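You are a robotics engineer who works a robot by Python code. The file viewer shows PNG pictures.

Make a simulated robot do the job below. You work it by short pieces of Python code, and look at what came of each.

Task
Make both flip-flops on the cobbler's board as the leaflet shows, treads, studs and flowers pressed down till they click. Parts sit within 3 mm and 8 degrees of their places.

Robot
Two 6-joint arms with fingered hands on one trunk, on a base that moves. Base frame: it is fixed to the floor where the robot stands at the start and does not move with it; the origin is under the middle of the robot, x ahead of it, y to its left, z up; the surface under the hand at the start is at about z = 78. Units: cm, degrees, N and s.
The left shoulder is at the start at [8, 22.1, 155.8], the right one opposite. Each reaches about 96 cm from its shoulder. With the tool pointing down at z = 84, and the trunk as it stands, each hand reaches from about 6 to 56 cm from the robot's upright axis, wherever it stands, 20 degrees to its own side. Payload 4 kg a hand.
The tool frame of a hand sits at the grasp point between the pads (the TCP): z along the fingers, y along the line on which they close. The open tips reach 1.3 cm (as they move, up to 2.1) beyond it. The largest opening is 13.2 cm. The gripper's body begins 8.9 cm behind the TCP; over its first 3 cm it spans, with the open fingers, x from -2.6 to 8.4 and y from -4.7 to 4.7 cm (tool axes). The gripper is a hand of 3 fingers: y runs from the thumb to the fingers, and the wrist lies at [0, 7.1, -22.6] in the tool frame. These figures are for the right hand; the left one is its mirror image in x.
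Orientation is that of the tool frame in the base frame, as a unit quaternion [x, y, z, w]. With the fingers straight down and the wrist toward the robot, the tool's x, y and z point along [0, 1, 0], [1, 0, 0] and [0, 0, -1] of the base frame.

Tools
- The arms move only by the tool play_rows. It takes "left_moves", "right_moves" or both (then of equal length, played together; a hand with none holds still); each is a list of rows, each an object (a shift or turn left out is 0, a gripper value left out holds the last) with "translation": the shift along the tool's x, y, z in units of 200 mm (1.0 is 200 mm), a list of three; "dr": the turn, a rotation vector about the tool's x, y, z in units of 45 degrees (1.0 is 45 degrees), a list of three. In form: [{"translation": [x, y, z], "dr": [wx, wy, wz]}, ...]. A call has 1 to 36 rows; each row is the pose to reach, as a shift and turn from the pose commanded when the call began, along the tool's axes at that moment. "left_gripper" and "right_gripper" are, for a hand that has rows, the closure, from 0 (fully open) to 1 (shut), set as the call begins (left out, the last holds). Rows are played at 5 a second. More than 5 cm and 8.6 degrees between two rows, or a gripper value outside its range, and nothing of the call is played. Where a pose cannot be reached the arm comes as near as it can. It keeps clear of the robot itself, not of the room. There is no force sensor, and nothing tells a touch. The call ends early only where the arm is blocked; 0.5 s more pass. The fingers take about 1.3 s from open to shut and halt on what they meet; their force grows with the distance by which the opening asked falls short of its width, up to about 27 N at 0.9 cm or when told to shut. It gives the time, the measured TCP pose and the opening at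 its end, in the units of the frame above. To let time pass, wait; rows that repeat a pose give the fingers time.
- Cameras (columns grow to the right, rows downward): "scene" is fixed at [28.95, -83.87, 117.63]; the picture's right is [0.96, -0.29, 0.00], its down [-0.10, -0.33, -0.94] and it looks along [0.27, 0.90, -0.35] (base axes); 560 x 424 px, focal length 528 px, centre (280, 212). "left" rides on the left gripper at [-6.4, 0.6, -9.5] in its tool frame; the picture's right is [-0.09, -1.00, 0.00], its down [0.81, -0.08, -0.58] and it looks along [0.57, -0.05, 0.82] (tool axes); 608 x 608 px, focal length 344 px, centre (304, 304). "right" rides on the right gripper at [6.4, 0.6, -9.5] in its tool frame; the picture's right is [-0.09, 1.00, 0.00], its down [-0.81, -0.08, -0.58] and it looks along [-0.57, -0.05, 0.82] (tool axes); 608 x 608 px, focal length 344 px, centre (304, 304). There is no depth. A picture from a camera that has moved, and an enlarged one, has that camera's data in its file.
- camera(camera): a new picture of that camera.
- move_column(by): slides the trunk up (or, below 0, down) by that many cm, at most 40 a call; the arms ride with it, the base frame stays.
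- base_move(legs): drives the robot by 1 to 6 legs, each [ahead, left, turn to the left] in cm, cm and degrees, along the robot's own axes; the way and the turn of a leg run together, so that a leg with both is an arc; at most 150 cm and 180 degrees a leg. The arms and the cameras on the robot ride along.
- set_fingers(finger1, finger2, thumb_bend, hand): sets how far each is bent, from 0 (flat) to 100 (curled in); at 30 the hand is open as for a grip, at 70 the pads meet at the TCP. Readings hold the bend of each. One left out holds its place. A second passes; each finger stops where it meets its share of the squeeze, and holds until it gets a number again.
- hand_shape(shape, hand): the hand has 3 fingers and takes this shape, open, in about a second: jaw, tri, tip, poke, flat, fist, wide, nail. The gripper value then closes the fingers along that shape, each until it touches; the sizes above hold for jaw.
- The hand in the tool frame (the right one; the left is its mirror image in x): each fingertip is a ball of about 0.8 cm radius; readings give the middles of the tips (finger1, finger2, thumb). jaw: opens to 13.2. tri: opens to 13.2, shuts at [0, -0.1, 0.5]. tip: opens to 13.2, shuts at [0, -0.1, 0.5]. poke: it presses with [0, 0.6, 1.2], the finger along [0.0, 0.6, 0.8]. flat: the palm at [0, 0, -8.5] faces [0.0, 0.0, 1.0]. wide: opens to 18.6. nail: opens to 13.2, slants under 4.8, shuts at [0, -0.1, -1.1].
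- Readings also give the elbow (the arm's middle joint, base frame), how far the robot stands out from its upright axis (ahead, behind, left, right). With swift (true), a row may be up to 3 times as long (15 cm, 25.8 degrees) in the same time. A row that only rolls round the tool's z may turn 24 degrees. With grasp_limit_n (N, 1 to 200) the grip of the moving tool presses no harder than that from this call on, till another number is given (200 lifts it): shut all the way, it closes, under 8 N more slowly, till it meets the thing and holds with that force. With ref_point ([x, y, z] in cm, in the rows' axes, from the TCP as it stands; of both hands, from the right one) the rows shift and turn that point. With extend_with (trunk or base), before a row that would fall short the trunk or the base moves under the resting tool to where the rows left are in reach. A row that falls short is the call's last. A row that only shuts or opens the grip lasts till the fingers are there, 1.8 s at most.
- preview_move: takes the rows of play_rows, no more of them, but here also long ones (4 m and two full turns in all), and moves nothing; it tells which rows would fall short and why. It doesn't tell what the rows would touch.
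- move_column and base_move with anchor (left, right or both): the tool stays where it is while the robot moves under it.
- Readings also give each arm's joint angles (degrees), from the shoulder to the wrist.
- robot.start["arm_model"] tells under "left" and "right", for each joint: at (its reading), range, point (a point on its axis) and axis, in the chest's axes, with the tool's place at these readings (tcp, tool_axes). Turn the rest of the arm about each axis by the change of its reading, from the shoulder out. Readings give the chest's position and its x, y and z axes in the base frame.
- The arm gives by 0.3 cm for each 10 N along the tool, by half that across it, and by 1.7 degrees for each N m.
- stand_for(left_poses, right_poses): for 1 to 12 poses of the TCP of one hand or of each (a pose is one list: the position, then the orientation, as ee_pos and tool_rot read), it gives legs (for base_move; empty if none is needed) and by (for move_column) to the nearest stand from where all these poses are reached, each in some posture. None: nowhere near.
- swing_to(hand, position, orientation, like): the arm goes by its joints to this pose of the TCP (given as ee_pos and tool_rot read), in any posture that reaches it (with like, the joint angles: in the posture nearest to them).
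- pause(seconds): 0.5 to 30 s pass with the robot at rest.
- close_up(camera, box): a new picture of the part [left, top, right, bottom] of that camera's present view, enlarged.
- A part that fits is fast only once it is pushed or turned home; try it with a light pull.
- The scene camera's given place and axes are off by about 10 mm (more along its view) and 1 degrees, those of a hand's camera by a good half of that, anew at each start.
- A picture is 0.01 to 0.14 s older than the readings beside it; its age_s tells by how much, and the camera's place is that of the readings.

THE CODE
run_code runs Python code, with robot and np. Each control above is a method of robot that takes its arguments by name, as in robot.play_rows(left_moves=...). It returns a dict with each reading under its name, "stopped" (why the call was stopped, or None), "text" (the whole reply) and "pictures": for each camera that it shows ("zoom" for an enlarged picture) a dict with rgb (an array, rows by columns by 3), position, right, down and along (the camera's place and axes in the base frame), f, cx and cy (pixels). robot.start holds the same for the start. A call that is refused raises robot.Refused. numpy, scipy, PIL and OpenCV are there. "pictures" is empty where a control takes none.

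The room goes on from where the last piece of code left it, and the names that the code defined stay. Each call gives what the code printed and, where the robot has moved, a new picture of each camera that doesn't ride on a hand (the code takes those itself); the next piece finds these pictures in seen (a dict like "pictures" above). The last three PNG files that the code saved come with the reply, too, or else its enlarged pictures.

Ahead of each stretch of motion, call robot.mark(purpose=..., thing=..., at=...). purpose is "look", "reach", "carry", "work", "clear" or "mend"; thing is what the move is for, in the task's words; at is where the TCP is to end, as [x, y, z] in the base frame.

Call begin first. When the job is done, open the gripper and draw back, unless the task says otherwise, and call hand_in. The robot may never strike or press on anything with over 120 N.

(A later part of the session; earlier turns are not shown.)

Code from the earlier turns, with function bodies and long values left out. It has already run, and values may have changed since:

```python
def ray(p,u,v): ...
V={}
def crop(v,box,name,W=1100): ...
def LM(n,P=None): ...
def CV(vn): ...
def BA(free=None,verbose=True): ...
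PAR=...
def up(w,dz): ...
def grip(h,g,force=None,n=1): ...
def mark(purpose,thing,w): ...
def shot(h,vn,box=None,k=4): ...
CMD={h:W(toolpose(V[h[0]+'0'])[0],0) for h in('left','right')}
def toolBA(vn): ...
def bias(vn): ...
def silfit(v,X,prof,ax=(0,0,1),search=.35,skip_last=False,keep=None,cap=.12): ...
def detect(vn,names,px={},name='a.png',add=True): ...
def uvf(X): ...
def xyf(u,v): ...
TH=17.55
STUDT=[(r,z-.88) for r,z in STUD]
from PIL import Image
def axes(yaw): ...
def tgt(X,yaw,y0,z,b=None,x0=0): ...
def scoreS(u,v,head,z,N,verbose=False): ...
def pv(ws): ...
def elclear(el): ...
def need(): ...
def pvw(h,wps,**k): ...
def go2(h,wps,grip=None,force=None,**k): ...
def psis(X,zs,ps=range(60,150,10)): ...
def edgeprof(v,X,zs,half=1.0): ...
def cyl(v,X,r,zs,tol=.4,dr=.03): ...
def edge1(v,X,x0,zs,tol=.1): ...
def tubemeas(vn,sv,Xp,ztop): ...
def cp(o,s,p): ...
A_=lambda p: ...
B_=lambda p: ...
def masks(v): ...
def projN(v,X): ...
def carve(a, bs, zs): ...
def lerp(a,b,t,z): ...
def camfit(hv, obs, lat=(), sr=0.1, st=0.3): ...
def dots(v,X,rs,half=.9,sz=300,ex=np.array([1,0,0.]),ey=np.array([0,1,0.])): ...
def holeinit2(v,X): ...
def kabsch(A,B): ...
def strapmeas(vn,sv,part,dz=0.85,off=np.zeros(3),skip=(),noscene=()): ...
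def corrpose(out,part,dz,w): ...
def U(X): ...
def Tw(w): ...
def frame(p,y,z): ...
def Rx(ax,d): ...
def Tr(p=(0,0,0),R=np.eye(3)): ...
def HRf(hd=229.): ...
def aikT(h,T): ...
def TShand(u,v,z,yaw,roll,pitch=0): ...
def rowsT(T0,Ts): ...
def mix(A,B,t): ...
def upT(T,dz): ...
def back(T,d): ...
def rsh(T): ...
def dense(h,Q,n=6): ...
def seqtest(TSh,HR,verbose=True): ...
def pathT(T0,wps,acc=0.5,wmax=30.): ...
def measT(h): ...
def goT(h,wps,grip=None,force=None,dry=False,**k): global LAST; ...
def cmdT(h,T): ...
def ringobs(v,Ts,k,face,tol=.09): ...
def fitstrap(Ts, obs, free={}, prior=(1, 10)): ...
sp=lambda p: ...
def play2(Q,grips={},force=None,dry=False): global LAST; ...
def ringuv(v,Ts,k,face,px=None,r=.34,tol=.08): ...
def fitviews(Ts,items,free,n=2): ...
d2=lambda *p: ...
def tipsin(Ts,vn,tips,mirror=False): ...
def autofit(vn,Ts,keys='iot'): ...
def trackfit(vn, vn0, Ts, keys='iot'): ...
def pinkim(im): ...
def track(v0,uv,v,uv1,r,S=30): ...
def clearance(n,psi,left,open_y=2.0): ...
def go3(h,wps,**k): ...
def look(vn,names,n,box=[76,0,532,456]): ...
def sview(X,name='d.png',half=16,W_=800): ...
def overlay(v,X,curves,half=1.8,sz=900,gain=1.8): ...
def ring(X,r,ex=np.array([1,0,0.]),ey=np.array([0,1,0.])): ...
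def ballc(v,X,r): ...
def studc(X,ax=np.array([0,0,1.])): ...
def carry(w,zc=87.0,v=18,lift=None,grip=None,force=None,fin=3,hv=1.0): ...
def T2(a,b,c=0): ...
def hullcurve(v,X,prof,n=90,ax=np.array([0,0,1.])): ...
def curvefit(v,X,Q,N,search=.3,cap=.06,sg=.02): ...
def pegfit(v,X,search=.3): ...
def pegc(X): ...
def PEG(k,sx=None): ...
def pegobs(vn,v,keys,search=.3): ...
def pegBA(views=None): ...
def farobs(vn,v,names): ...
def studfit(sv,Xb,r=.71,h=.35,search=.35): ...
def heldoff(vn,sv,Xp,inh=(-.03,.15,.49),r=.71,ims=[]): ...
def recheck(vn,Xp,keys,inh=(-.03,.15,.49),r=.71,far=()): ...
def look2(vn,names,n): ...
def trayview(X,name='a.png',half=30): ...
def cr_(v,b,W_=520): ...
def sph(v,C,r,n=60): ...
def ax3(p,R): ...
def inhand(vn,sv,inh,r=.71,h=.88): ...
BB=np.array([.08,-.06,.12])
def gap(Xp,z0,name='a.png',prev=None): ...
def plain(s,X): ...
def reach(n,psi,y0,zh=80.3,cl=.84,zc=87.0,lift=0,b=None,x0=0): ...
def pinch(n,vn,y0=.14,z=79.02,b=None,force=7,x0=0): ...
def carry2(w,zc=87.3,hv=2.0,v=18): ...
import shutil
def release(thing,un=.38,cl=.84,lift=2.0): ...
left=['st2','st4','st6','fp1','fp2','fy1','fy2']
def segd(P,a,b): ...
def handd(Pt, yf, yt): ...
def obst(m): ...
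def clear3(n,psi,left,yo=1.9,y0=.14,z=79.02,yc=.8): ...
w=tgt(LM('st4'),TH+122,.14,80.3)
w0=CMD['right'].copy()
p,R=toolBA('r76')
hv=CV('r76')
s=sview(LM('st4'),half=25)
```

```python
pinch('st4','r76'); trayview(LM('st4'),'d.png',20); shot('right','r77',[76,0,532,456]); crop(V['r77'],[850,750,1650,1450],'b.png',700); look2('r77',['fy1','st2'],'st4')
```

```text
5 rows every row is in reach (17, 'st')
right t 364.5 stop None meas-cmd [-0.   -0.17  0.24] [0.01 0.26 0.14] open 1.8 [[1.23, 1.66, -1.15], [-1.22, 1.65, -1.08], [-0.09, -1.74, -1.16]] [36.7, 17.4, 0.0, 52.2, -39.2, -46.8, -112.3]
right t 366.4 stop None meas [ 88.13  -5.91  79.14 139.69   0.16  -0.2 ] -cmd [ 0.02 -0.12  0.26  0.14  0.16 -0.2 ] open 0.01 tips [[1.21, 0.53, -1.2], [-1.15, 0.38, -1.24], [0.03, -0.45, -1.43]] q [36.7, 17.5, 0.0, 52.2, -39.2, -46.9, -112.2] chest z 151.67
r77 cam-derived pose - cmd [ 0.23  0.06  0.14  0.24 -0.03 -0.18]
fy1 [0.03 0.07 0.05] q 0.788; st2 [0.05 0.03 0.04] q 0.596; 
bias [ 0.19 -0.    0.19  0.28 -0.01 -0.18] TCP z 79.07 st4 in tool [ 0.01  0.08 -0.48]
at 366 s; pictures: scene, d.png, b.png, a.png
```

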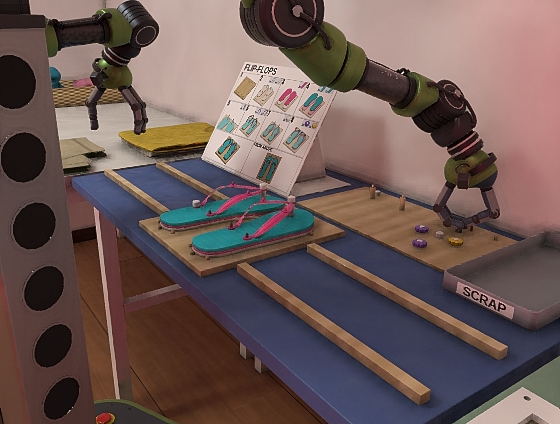

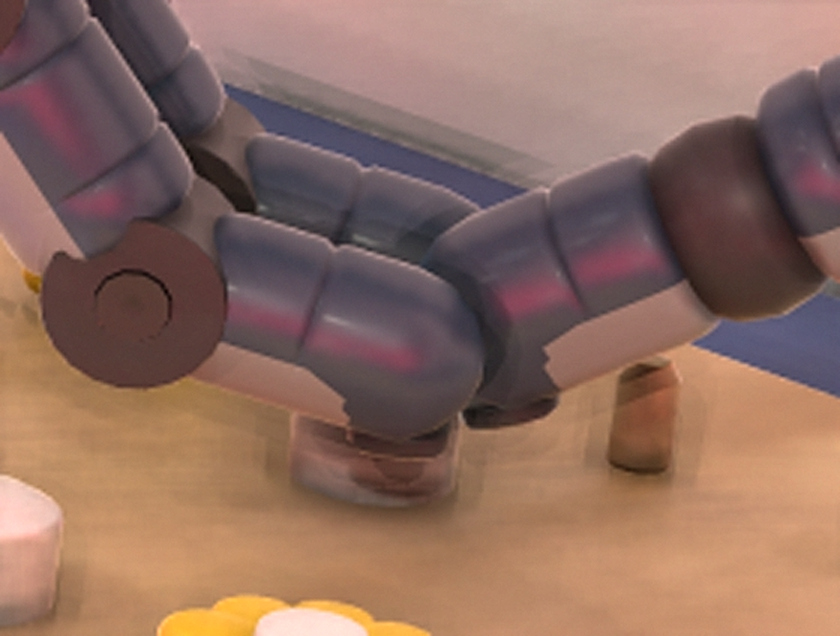

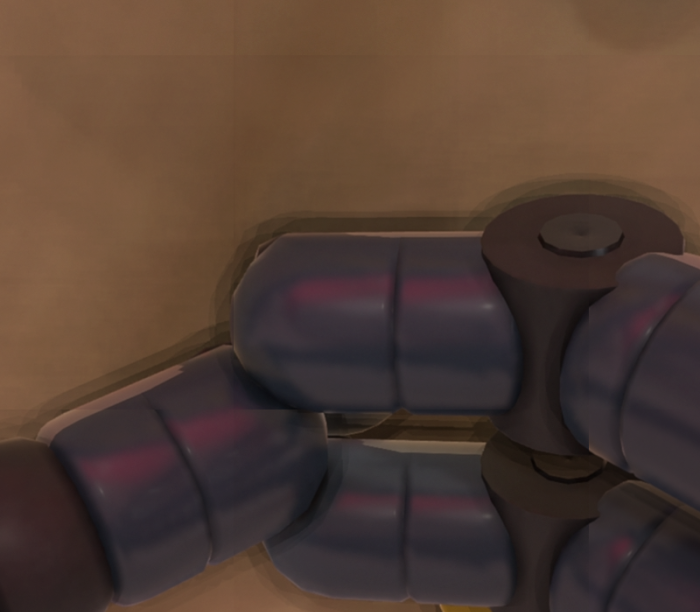

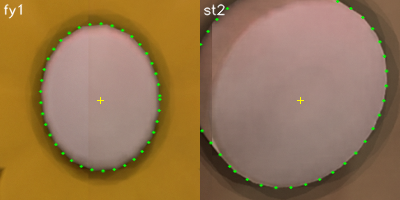

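```python
mark('mend','stud',CMD['right']); grip('right',.85,7)
shot('right','r78',[76,0,532,456]); crop(V['r78'],[850,750,1650,1450],'b.png',700); look2('r78',['fy1','st2'],'st4')
def refind(vn,n):
    hv=CV(vn); p,R=toolBA(vn); s=sview(LM(n),half=20)
    a=silfit(hv,LM(n),STUDT); d=ray(hv,*a['uv']); X=hv['position']+d*(LM(n)[2]-hv['position'][2])/d[2]
    print('moved',(X-LM(n)).round(2),'in tool',(R.T@(X-p)).round(2))
    cs=[(ring(X+[0,0,-.09],.71),(0,255,0)),(ring(X+[0,0,-.88],.71),(255,255,0))]
    Image.fromarray(np.hstack([overlay(hv,X,cs,2,600,1.8),overlay(s,X,cs,2,600,1.8)])).save('a.png'); return X
X4=refind('r78','st4')
```

```text
right t 367.8 stop None meas [ 88.17  -5.89  79.16 139.69   0.16  -0.2 ] -cmd [ 0.06 -0.1   0.28  0.14  0.16 -0.2 ] open 2.16 tips [[1.23, 2.07, -1.05], [-1.15, 1.97, -1.15], [0.04, -1.91, -1.19]] q [36.7, 17.5, 0.0, 52.2, -39.1, -46.9, -112.3] chest z 151.68
r78 cam-derived pose - cmd [ 0.23 -0.05  0.16  0.03  0.   -0.21]
fy1 [ 0.04 -0.05 -0.  ] q 0.795; st2 [ 0.06 -0.08 -0.01] q 0.595; 
bias [ 0.17  0.02  0.26  0.24  0.   -0.25] TCP z 79.15 st4 in tool [ 0.01  0.05 -0.4 ]
moved [-0.39  0.05  0.  ] in tool [ 0.22  0.38 -0.4 ]
at 368 s; pictures: scene, b.png, d.png, a.png
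```

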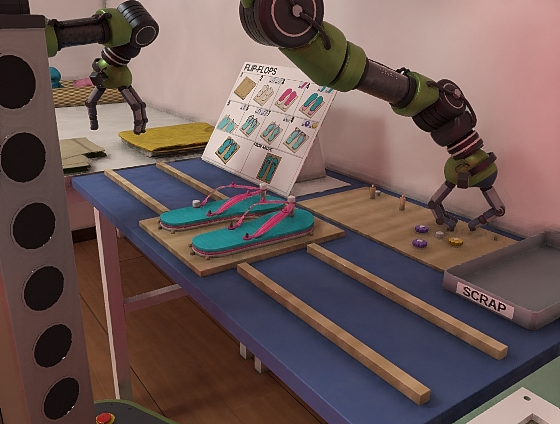

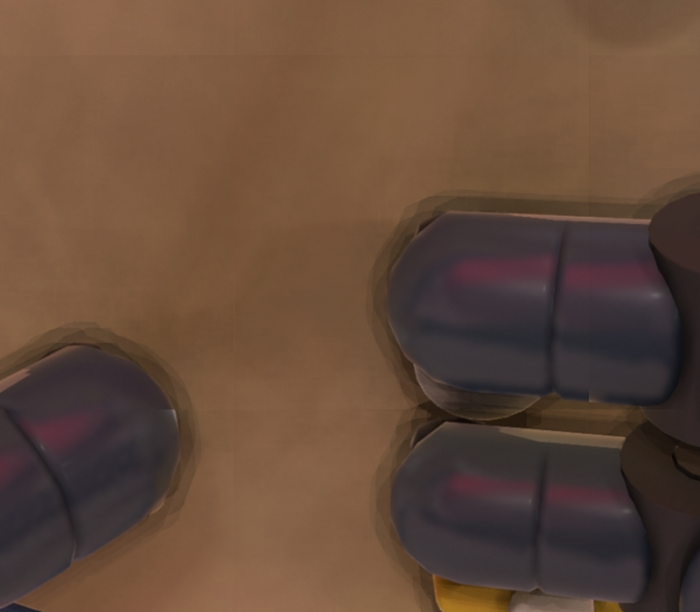

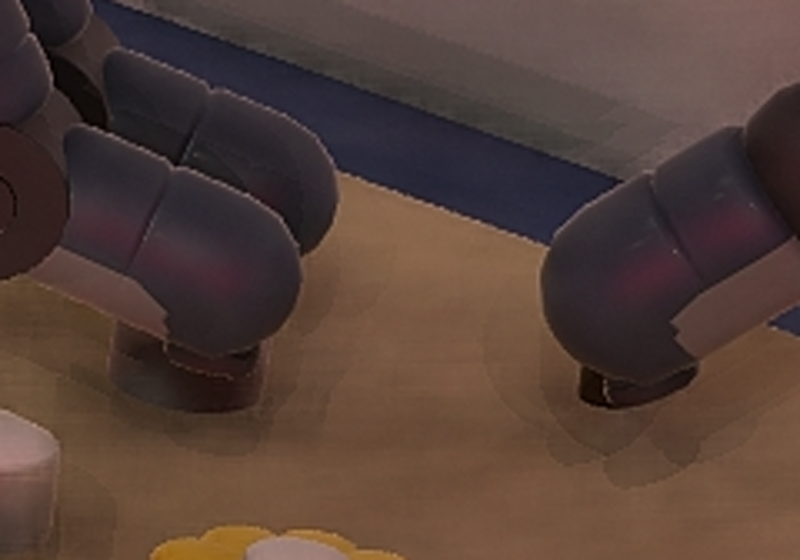

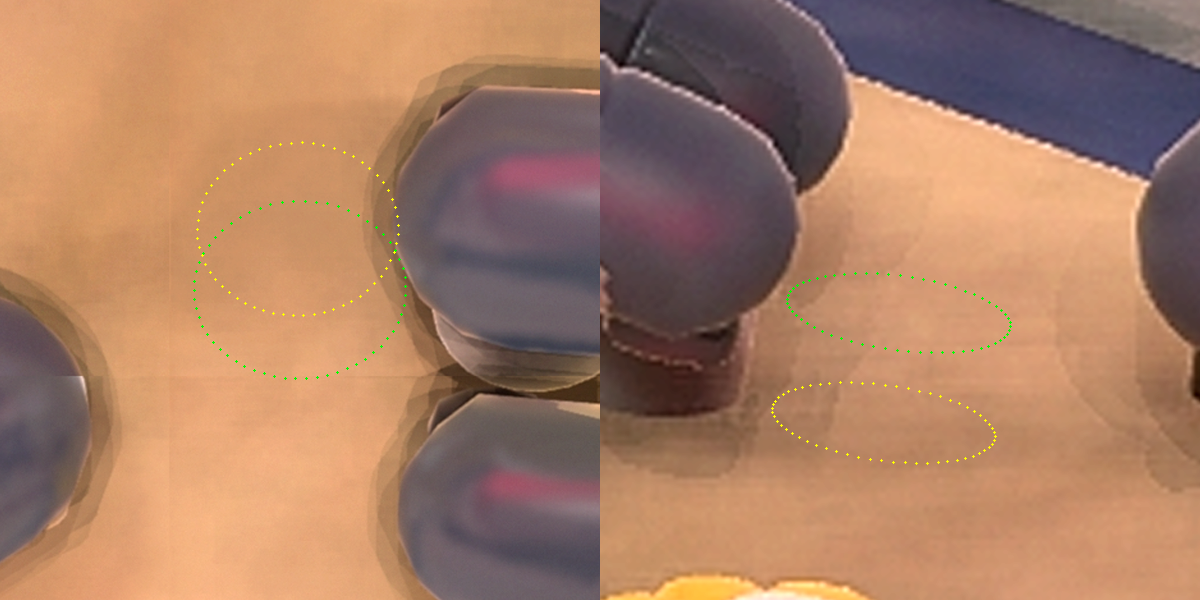

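```python
w=CMD['right'].copy(); go3('right',[(up(w,-.08),1)],grip=1.0,force=7); grip('right',1.0,7,1)
Xp=LM('WL_i^'); mark('carry','stud',tgt(Xp,TH+122,.4,Xp[2]-.1,b=BB))
w=CMD['right'].copy(); go3('right',[(up(w,.3),.7),(up(w,1.6),3)])
shot('right','r79',[76,0,532,456]); detect('r79',['fy1','st2']); BA(free=['e_r79'],verbose=False); p,R=toolBA('r79'); sB=sview(p,half=16); inhand('r79',sB,(0,.4,.48))
```

```text
3 rows every row is in reach (17, 'st')
right t 369.8 stop None meas-cmd [ 0.07 -0.15  0.06] [0.01 0.26 0.14] open 0.0 [[1.26, 0.43, -1.26], [-1.21, 0.38, -1.12], [0.05, -0.35, -1.31]] [36.7, 17.5, 0.0, 52.0, -39.4, -46.7, -112.1]
right t 370.3 stop None meas [ 88.18  -5.93  78.87 139.69   0.16  -0.2 ] -cmd [ 0.07 -0.14  0.07  0.14  0.16 -0.2 ] open 0.0 tips [[1.26, 0.43, -1.26], [-1.21, 0.38, -1.12], [0.05, -0.35, -1.31]] q [36.7, 17.5, 0.0, 52.0, -39.3, -46.7, -112.1] chest z 151.68
7 rows every row is in reach (17, 'st')
right t 372.6 stop None meas-cmd [ 0.13 -0.18  0.25] [0.01 0.26 0.14] open 0.0 [[1.26, 0.43, -1.26], [-1.21, 0.38, -1.12], [0.05, -0.35, -1.31]] [36.7, 16.1, 0.0, 57.1, -37.3, -49.6, -115.2]
r79 cam-derived pose - cmd [ 0.27 -0.02  0.29  0.26  0.   -0.23]
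fy1 [-0.    0.07  0.03] q 0.765; st2 [0.   0.08 0.04] q 0.545;
at 380 s; pictures: scene, d.png, a.png
```

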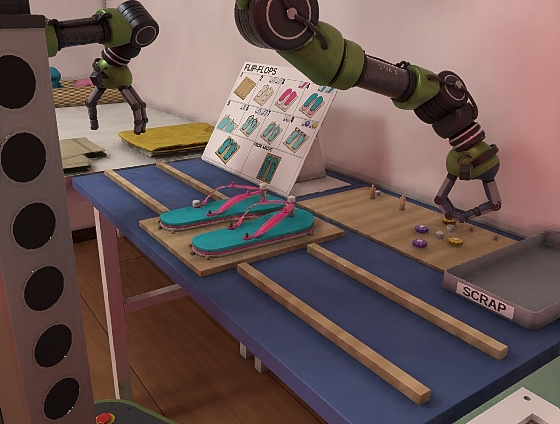

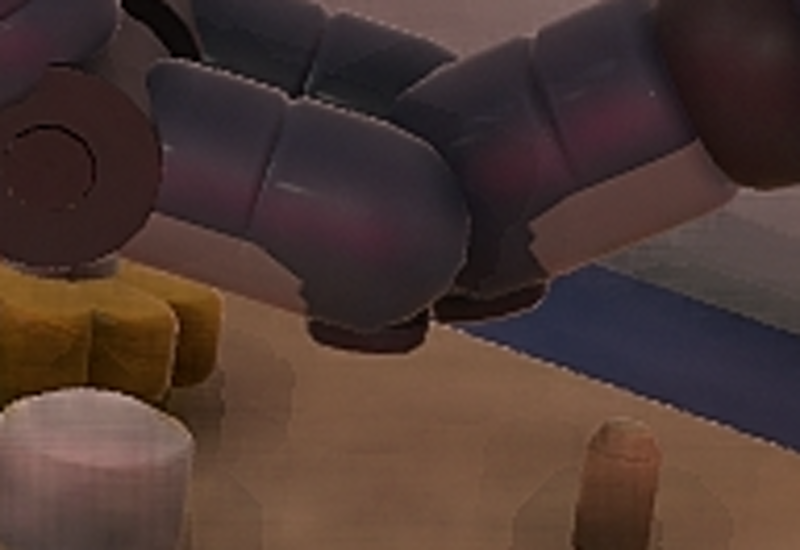

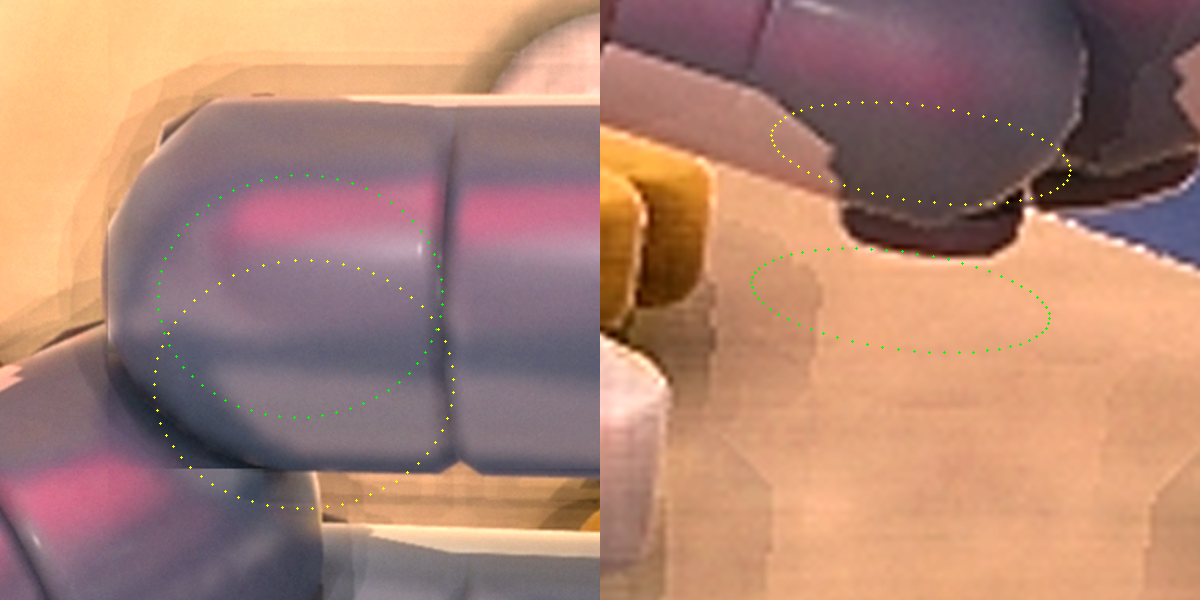

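```python
ex,ey=axes(CMD['right'][3]); Xg=LM('st4')+1.9*ey; s=sview(Xg,half=20)
uv,q,Xs=studfit(s,Xg-[0,0,.88],h=.7,search=.5); d=ray(s,*uv); X4=s['position']+d*(78.67-s['position'][2])/d[2]+[0,0,.88]
print(q,X4,U(X4),(X4-LM('st4'))@ex,(X4-LM('st4'))@ey)
uv2,q2,Xs2=studfit(s,LM('st2')-[0,0,.88],h=.7,search=.3); d=ray(s,*uv2); print('st2 check',q2,s['position']+d*(78.67-s['position'][2])/d[2]+[0,0,.88]-LM('st2'))
cs=[(ring(X4+[0,0,-.09],.71),(0,255,0)),(ring(X4+[0,0,-.88],.71),(255,255,0))]
Image.fromarray(np.hstack([overlay(CV('r79'),X4,cs,2,600,1.8),overlay(s,X4,cs,2,600,1.8)])).save('a.png')
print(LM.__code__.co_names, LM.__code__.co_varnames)
```

```text
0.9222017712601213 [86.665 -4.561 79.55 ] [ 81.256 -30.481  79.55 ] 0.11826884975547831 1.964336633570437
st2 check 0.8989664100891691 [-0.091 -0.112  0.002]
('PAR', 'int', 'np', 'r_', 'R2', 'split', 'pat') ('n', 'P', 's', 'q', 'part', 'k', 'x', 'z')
at 383 s; pictures: d.png, a.png
```

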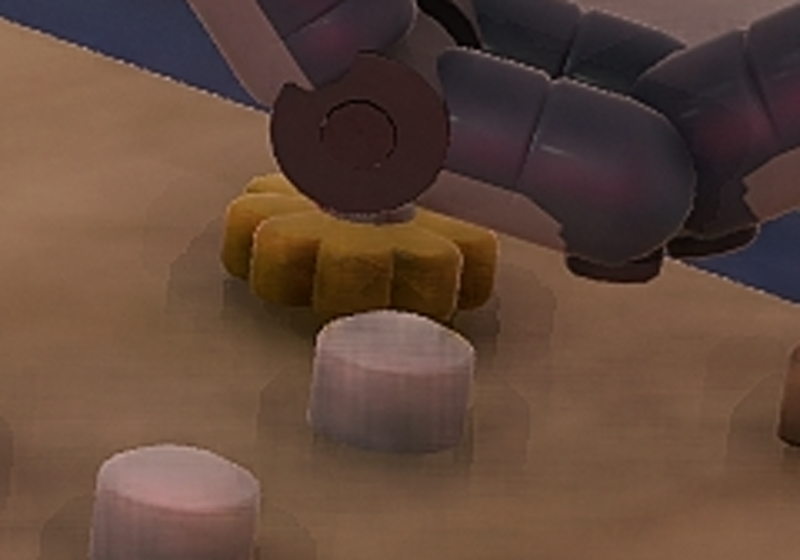

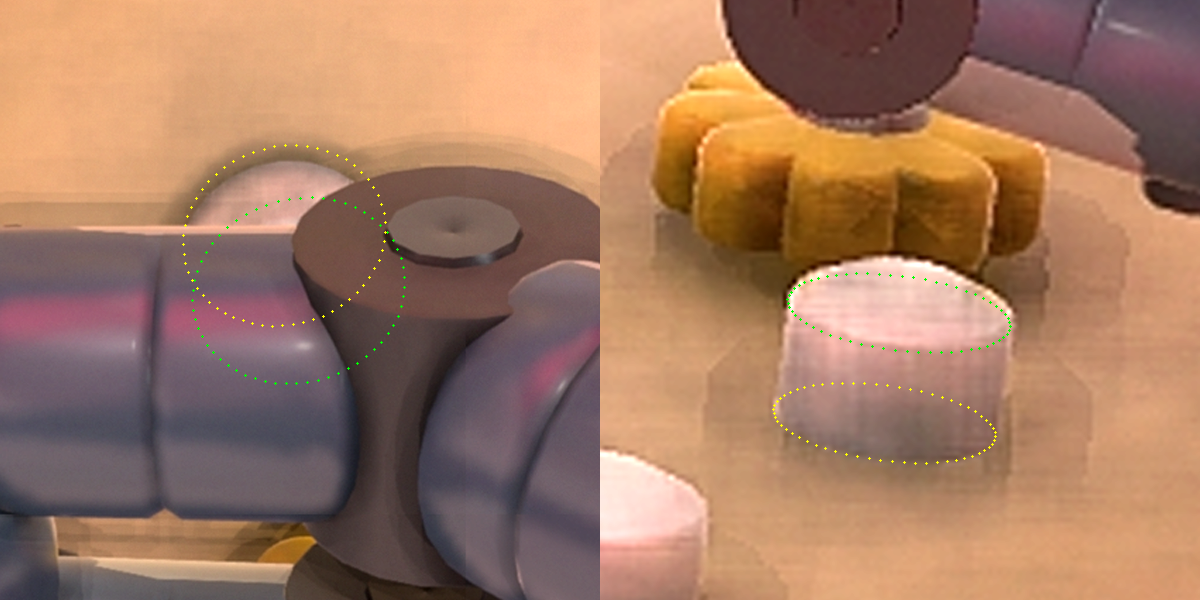

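```python
print(PAR['st4'],type(PAR))
PAR['st7']=np.array(PAR['st4'],float).copy(); PAR['st7'][:2]=X4[:2]+[.09,.11]; print(LM('st7'))
left=['st2','st7','st6','fp1','fp2','fy1','fy2']
print([(p,)+clear3('st7',p,left,yo=1.75,z=78.96) for p in range(90,165,5)])
print([(p,)+clear3('st2',p,[m for m in left if m!='st7'],yo=1.75,z=78.96) for p in range(150,200,5)])
print([(p,aikT('right',Tw(tgt(LM('st2'),TH+p,.15,79.0)))[:2]) for p in range(150,200,10)])
```

```text
[88.236 -5.745 79.55 ] <class 'dict'>
[86.755 -4.451 79.55 ]
[(90, -0.26, 'fy2'), (95, -0.22, 'fy2'), (100, -0.17, 'fy2'), (105, -0.08, 'fy2'), (110, 0.02, 'fy2'), (115, 0.1, 'fy2'), (120, 0.17, 'fy2'), (125, 0.22, 'fy2'), (130, 0.28, 'fy2'), (135, 0.35, 'fy2'), (140, 0.43, 'fy2'), (145, 0.5, 'fp2'), (150, 0.59, 'fp2'), (155, 0.47, 'st2'), (160, 0.34, 'st2')]
[(150, -0.08, 'fp2'), (155, -0.01, 'fp2'), (160, 0.08, 'fp2'), (165, 0.19, 'fp2'), (170, 0.3, 'fp2'), (175, 0.38, 'fp2'), (180, 0.45, 'fp2'), (185, 0.51, 'fp2'), (190, 0.48, 'fy1'), (195, 0.39, 'fy1')]
[(150, (24, 'q6b')), (160, (22, 'q6b')), (170, (23, 'q6b')), (180, (26, 'q6b')), (190, (31, 'q6b'))]
at 383 s; pictures: none, as the robot has not moved
```

```python
w=tgt(LM('st7'),TH+135,.14,80.3); mark('mend','stud',up(w,-1.3))
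go3('right',[(w,4)],grip=.865,force=7,wmax=25)
shot('right','r80',[76,0,532,456]); crop(V['r80'],[300,0,2100,1800],'b.png',800); look2('r80',['fy1','st2','fp2'],'st7'); X=refind('r80','st7')
```

```text
6 rows every row is in reach (23, 'st')
right t 384.9 stop None meas-cmd [ 0.11 -0.06  0.23] [-0.12  0.2  -0.03] open 1.7 [[1.16, 1.7, -1.1], [-1.19, 1.69, -1.0], [0.04, -1.84, -1.25]] [36.3, 12.0, 0.0, 62.3, -31.0, -43.8, -129.7]
r80 cam-derived pose - cmd [ 0.27  0.02  0.25  0.12  0.16 -0.04]
fy1 [0.   0.06 0.04] q 0.776; st2 [0.   0.05 0.03] q 0.566; fp2 [-0.01  0.07  0.04] q 0.541; 
bias [ 0.28 -0.03  0.2   0.05  0.25  0.07] TCP z 80.38 st7 in tool [-0.    0.22  0.83]
moved [ 0.01 -0.02  0.  ] in tool [0.01 0.19 0.83]
at 385 s; pictures: scene, b.png, d.png, a.png
```

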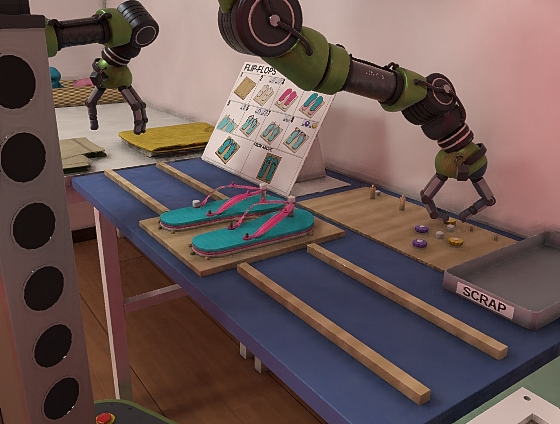

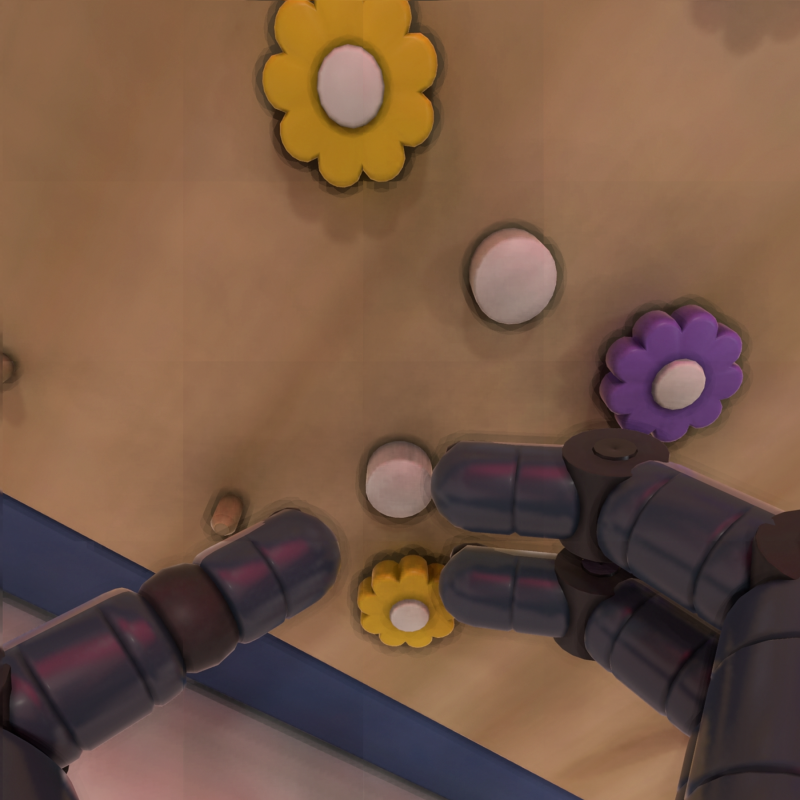

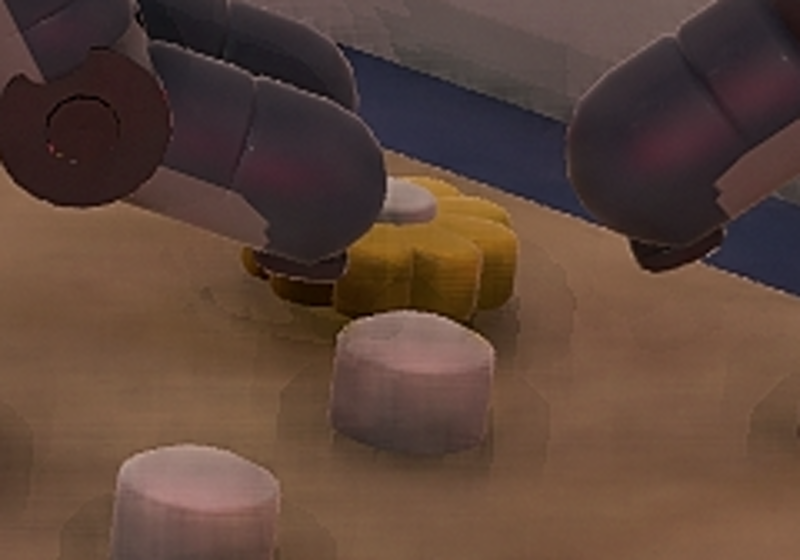

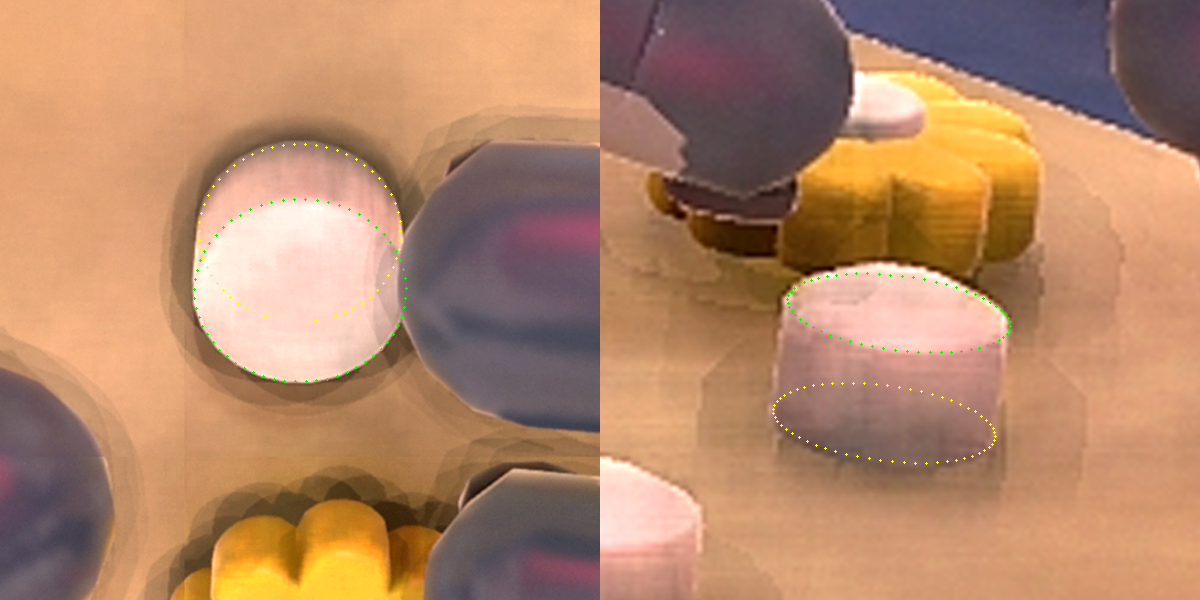

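```python
def down(n,vn,vn2,names,y0=.14,z=78.97,b=None,x0=0):
    b0=bias(vn)[:3]; b=np.r_[.4*b0[:2]+.6*np.array([.21,-.02]),.3*b0[2]+.7*.18] if b is None else b
    w=tgt(LM(n),CMD['right'][3],y0,z,b=b,x0=x0); go3('right',[(w,3)])
    shot('right',vn2,[76,0,532,456]); look2(vn2,names,n); trayview(LM(n),'d.png',20)
down('st7','r80','r81',['fy1','st2','fp2'])
```

```text
5 rows every row is in reach (24, 'st')
right t 386.1 stop None meas-cmd [ 0.07 -0.12  0.24] [-0.12  0.2  -0.03] open 1.7 [[1.16, 1.7, -1.1], [-1.19, 1.69, -1.0], [0.04, -1.84, -1.25]] [36.4, 13.0, 0.0, 58.4, -32.6, -41.3, -127.5]
r81 cam-derived pose - cmd [ 0.26 -0.18  0.02  0.13  0.15 -0.02]
fy1 [ 0.02 -0.07 -0.03] q 0.795; st2 [ 0.04 -0.12 -0.06] q 0.606; fp2 [ 0.05 -0.13 -0.06] q 0.511; 
bias [ 0.23 -0.1   0.18  0.16  0.18  0.04] TCP z 78.96 st7 in tool [-0.07  0.17 -0.59]
at 386 s; pictures: scene, a.png, d.png
```

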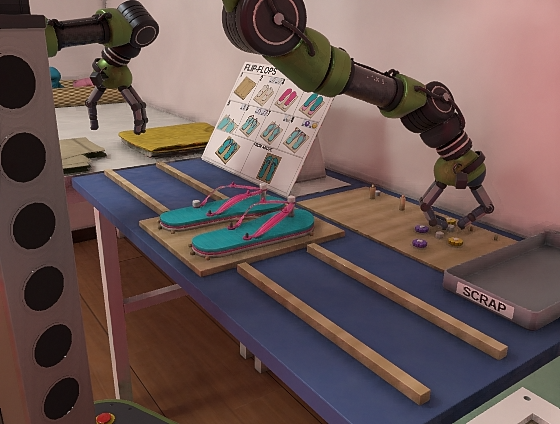

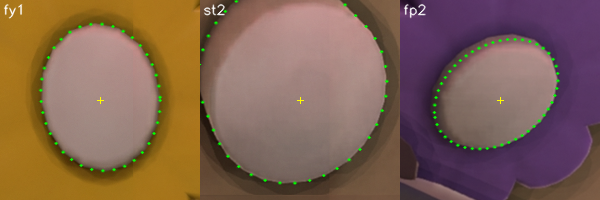

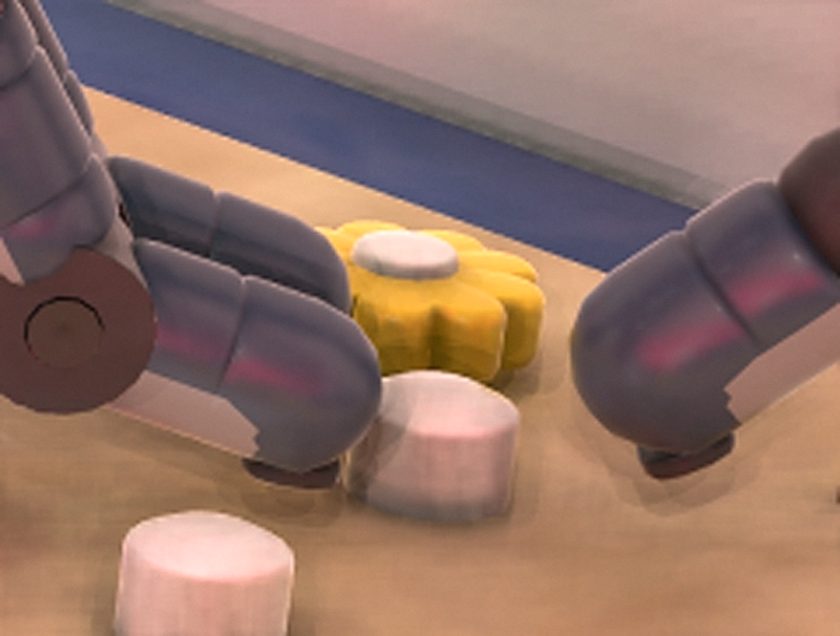

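```python
grip('right',1.0,7,2); trayview(LM('st7'),'d.png',20); shot('right','r82',[76,0,532,456]); crop(V['r82'],[850,750,1650,1450],'b.png',700)
```

```text
right t 387.6 stop None meas [ 86.69  -4.59  79.04 152.52   0.1   -0.06] -cmd [ 0.05 -0.1   0.26 -0.03  0.1  -0.06] open 0.0 tips [[1.22, 0.7, -1.03], [-1.19, 0.58, -1.14], [0.05, -0.69, -1.24]] q [36.4, 13.0, 0.0, 58.5, -32.6, -41.3, -127.5] chest z 151.68
r82 cam-derived pose - cmd [ 0.24 -0.16  0.04  0.13  0.13 -0.01]
at 388 s; pictures: scene, d.png, b.png
```

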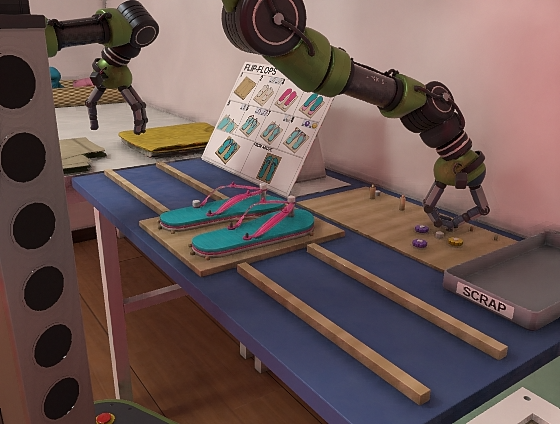

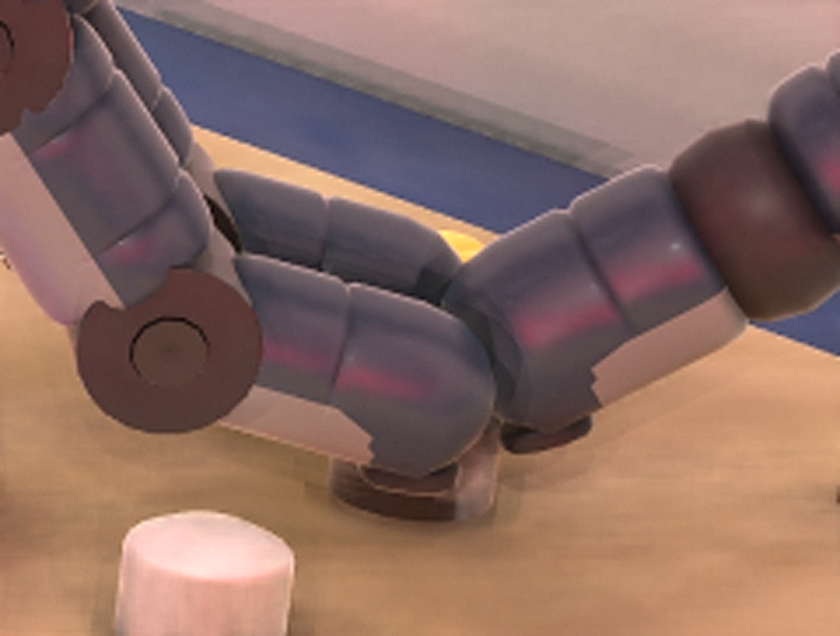

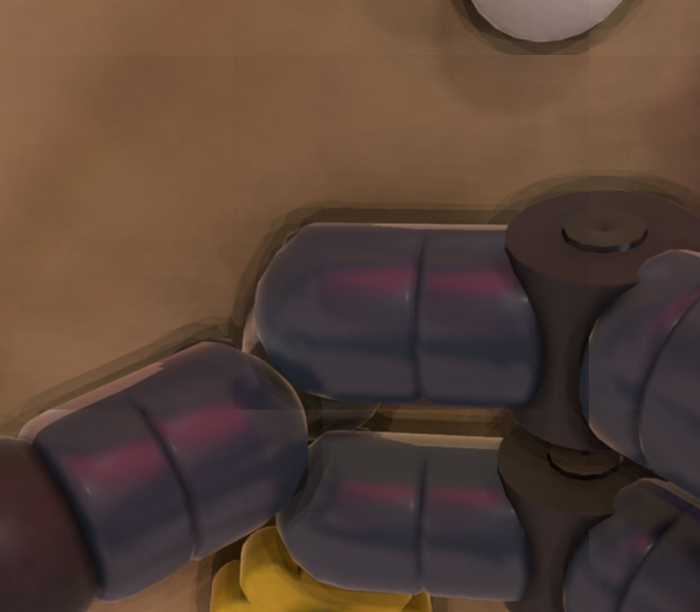

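```python
mark('carry','stud',tgt(Xp,TH+125,.25,Xp[2]-.1,b=BB))
w=CMD['right'].copy(); go3('right',[(up(w,.3),.7),(up(w,1.6),3)])
shot('right','r83',[76,0,532,456]); detect('r83',['fy1','st2','fp2']); BA(free=['e_r83'],verbose=False); p,R=toolBA('r83'); sB=sview(p,half=16); inhand('r83',sB,(0,.27,.4))
```

```text
7 rows every row is in reach (24, 'st')
right t 389.4 stop None meas-cmd [ 0.01 -0.11  0.12] [-0.12  0.2   0.12] open 0.0 [[1.22, 0.7, -1.03], [-1.19, 0.58, -1.14], [0.05, -0.69, -1.24]] [36.3, 11.6, 0.0, 63.2, -30.7, -44.2, -130.0]
r83 cam-derived pose - cmd [ 0.09 -0.04  0.16  0.13  0.21 -0.1 ]
fy1 [-0.05 -0.03 -0.04] q 0.754; st2 [-0.05 -0.02 -0.03] q 0.541; fp2 [-0.06  0.01 -0.02] q 0.536;
at 389 s; pictures: scene, d.png, a.png
```

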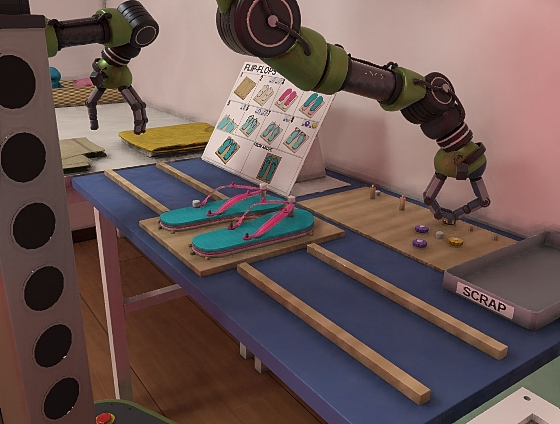

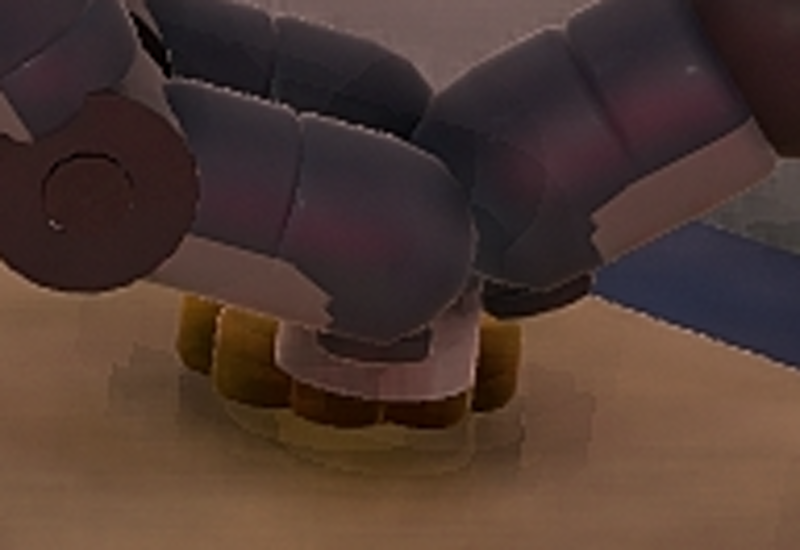

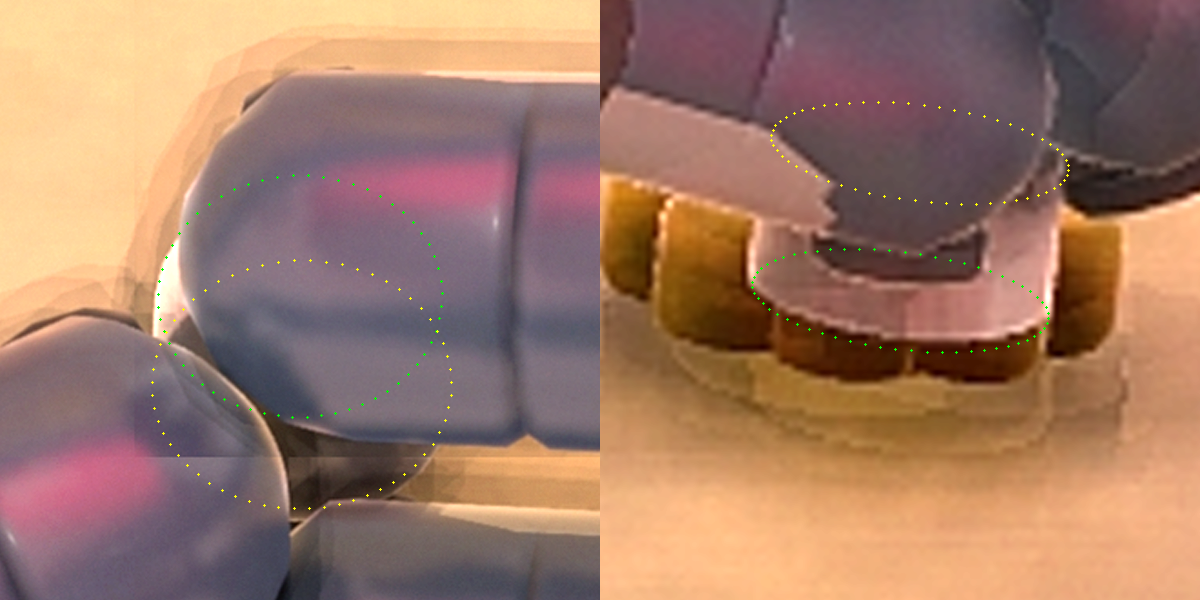

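```python
def carry3(w,zc=87.3,hv=2.0,v=18,force=None):
    w0=CMD['right'].copy()
    wps=[(lerp(w0,w,.15,84.0),v*.7),(lerp(w0,w,.5,zc),v),(lerp(w0,w,.9,max(zc,w[2]+hv)),v),(up(w,hv),8),(w,3)]
    return go3('right',wps,wmax=40,force=force)
inh=(-.02,.26,.38); wt=tgt(Xp,TH+126,inh[1],Xp[2]+.3+inh[2],b=np.array([.12,-.06,.08]),x0=inh[0])
carry3(wt,force=5)
shot('right','r84'); s=sview(Xp+[0,0,.5],half=20); crop(V['r84'],[0,0,2432,2432],'b.png',900)
```

```text
22 rows every row is in reach (7, 'el')
right t 394.8 stop None meas-cmd [ 0.09 -0.24 -0.14] [0.26 0.   0.04] open 0.0 [[1.17, 0.47, -1.17], [-1.19, 0.58, -1.14], [-0.01, -0.55, -1.33]] [-46.7, -25.7, 0.0, 103.1, -32.2, -101.3, -54.0]
r84 cam-derived pose - cmd [ 0.1  -0.19  0.09  0.06 -0.07 -0.09]
at 395 s; pictures: scene, d.png, b.png
```

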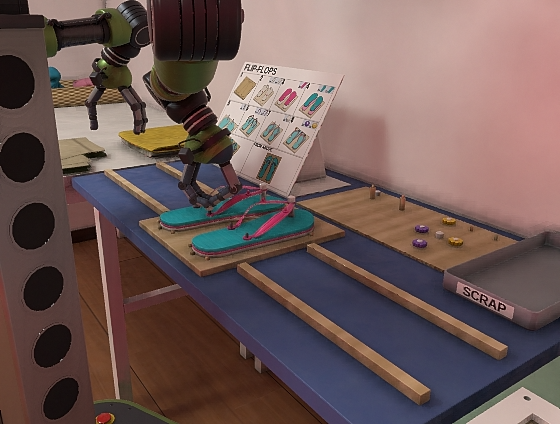

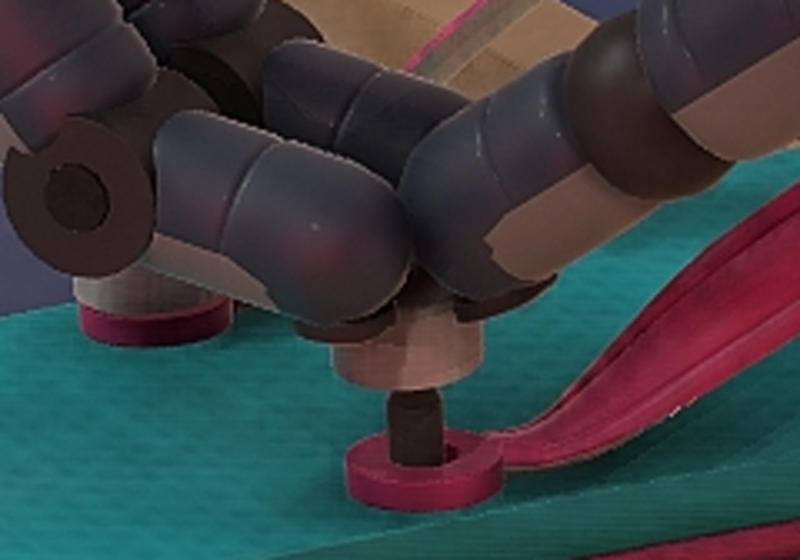

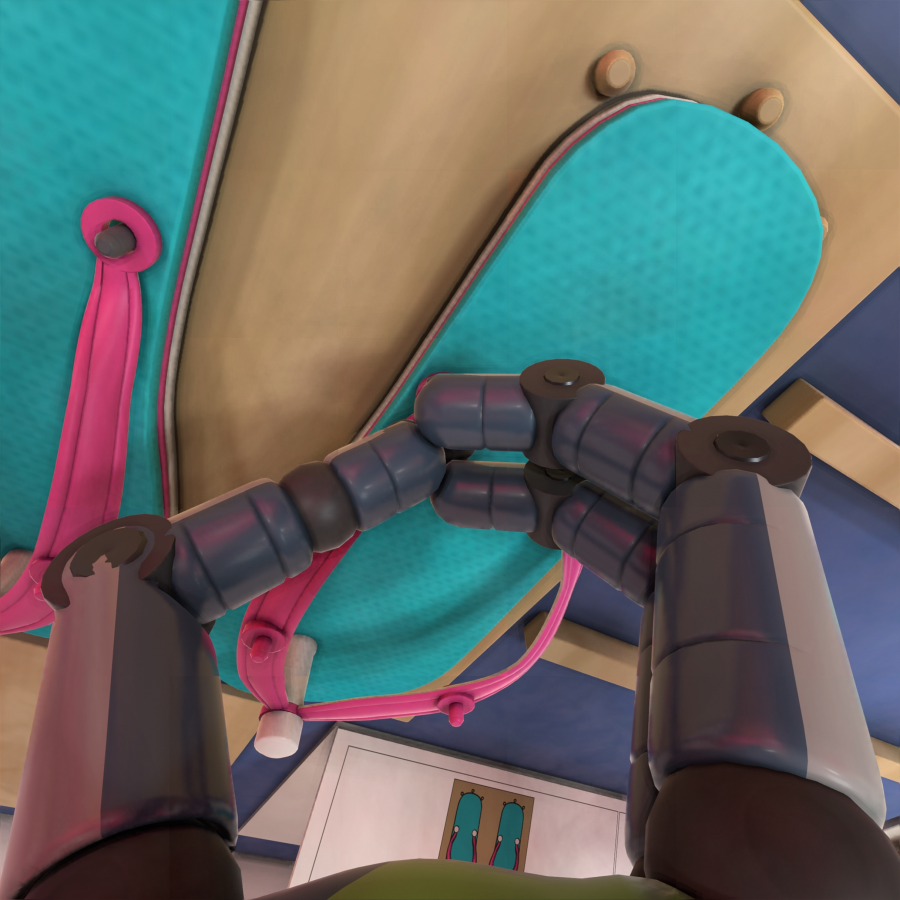

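```python
hv=CV('r84'); ims=pegobs('r84',hv,['Lo','Li']); farobs('r84',hv,['WR_i^']); pegBA()
off,b=heldoff('r84',s,Xp,(-.02,.28,.47),.71,ims); shutil.copy('a.png','b.png'); inhand('r84',s,(-.02,.3,.47))
```

```text
Lo q 0.98 [ 0.07 -0.04  0.03]; Li q 0.89 [ 0.04 -0.06  0.02]; WR_i^ [ 0.09 -0.06  0.01]; SX [ 0.02 -0.07 -0.01  0.31  0.06 -0.02 -0.02 -0.53] bad []

bias [ 0.05 -0.15  0.06] | hand est - pin [-0.09 -0.07  0.19] | scene q 1.00 combined - pin [-0.1  -0.06  0.16] in tool [-0.02  0.3   0.5 ]
at 395 s; pictures: b.png, a.png
```

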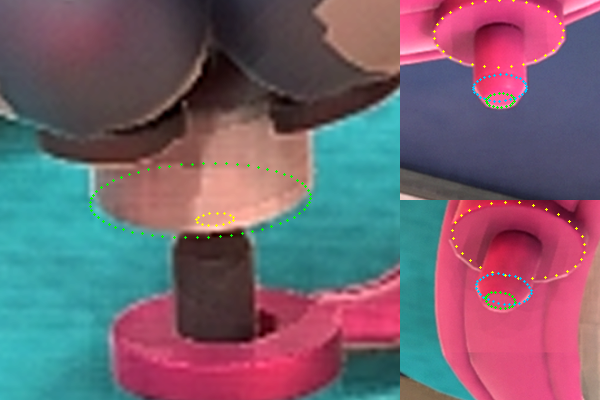

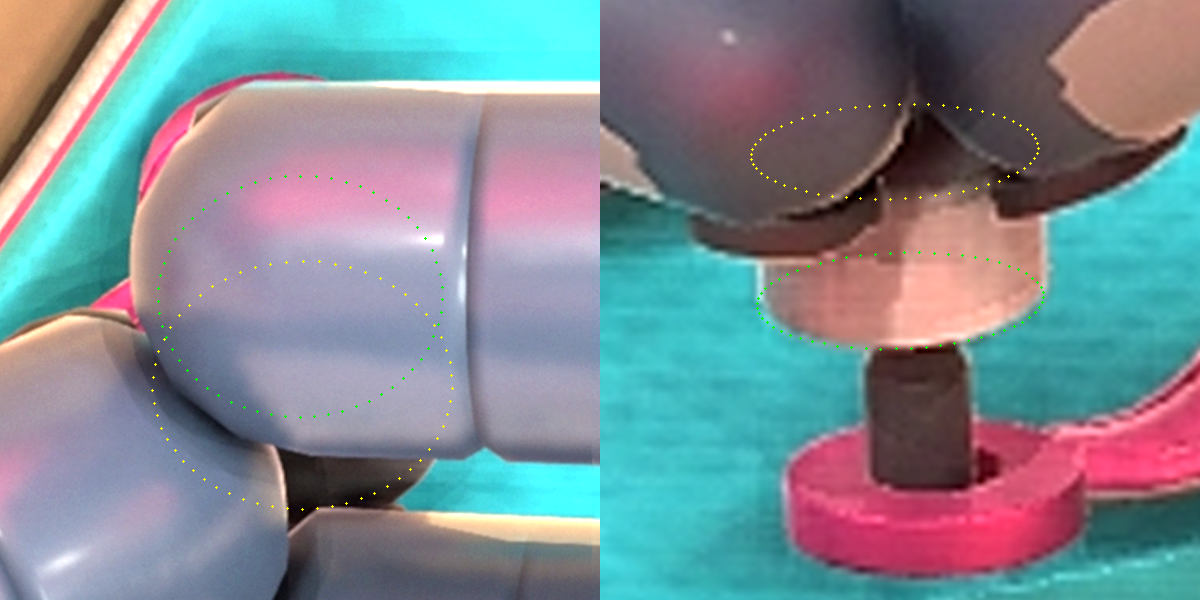

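```python
w=CMD['right'].copy(); w[:3]+=[.06,.04,0]
go3('right',[(up(w,-.05),1),(up(w,-.55),1)]); G=[gap(Xp,-.43)]; Image.fromarray(G[0][1]).save('a.png')
```

```text
6 rows every row is in reach (14, 'q6')
right t 396.5 stop None meas-cmd [ 0.16 -0.08  0.  ] [0.26 0.   0.04] open 0.0 [[1.25, 0.58, -1.2], [-1.19, 0.39, -1.1], [0.04, -0.49, -1.36]] [-46.3, -25.3, 0.0, 101.8, -32.3, -100.3, -53.9]
at 397 s; pictures: scene, d.png, a.png
```

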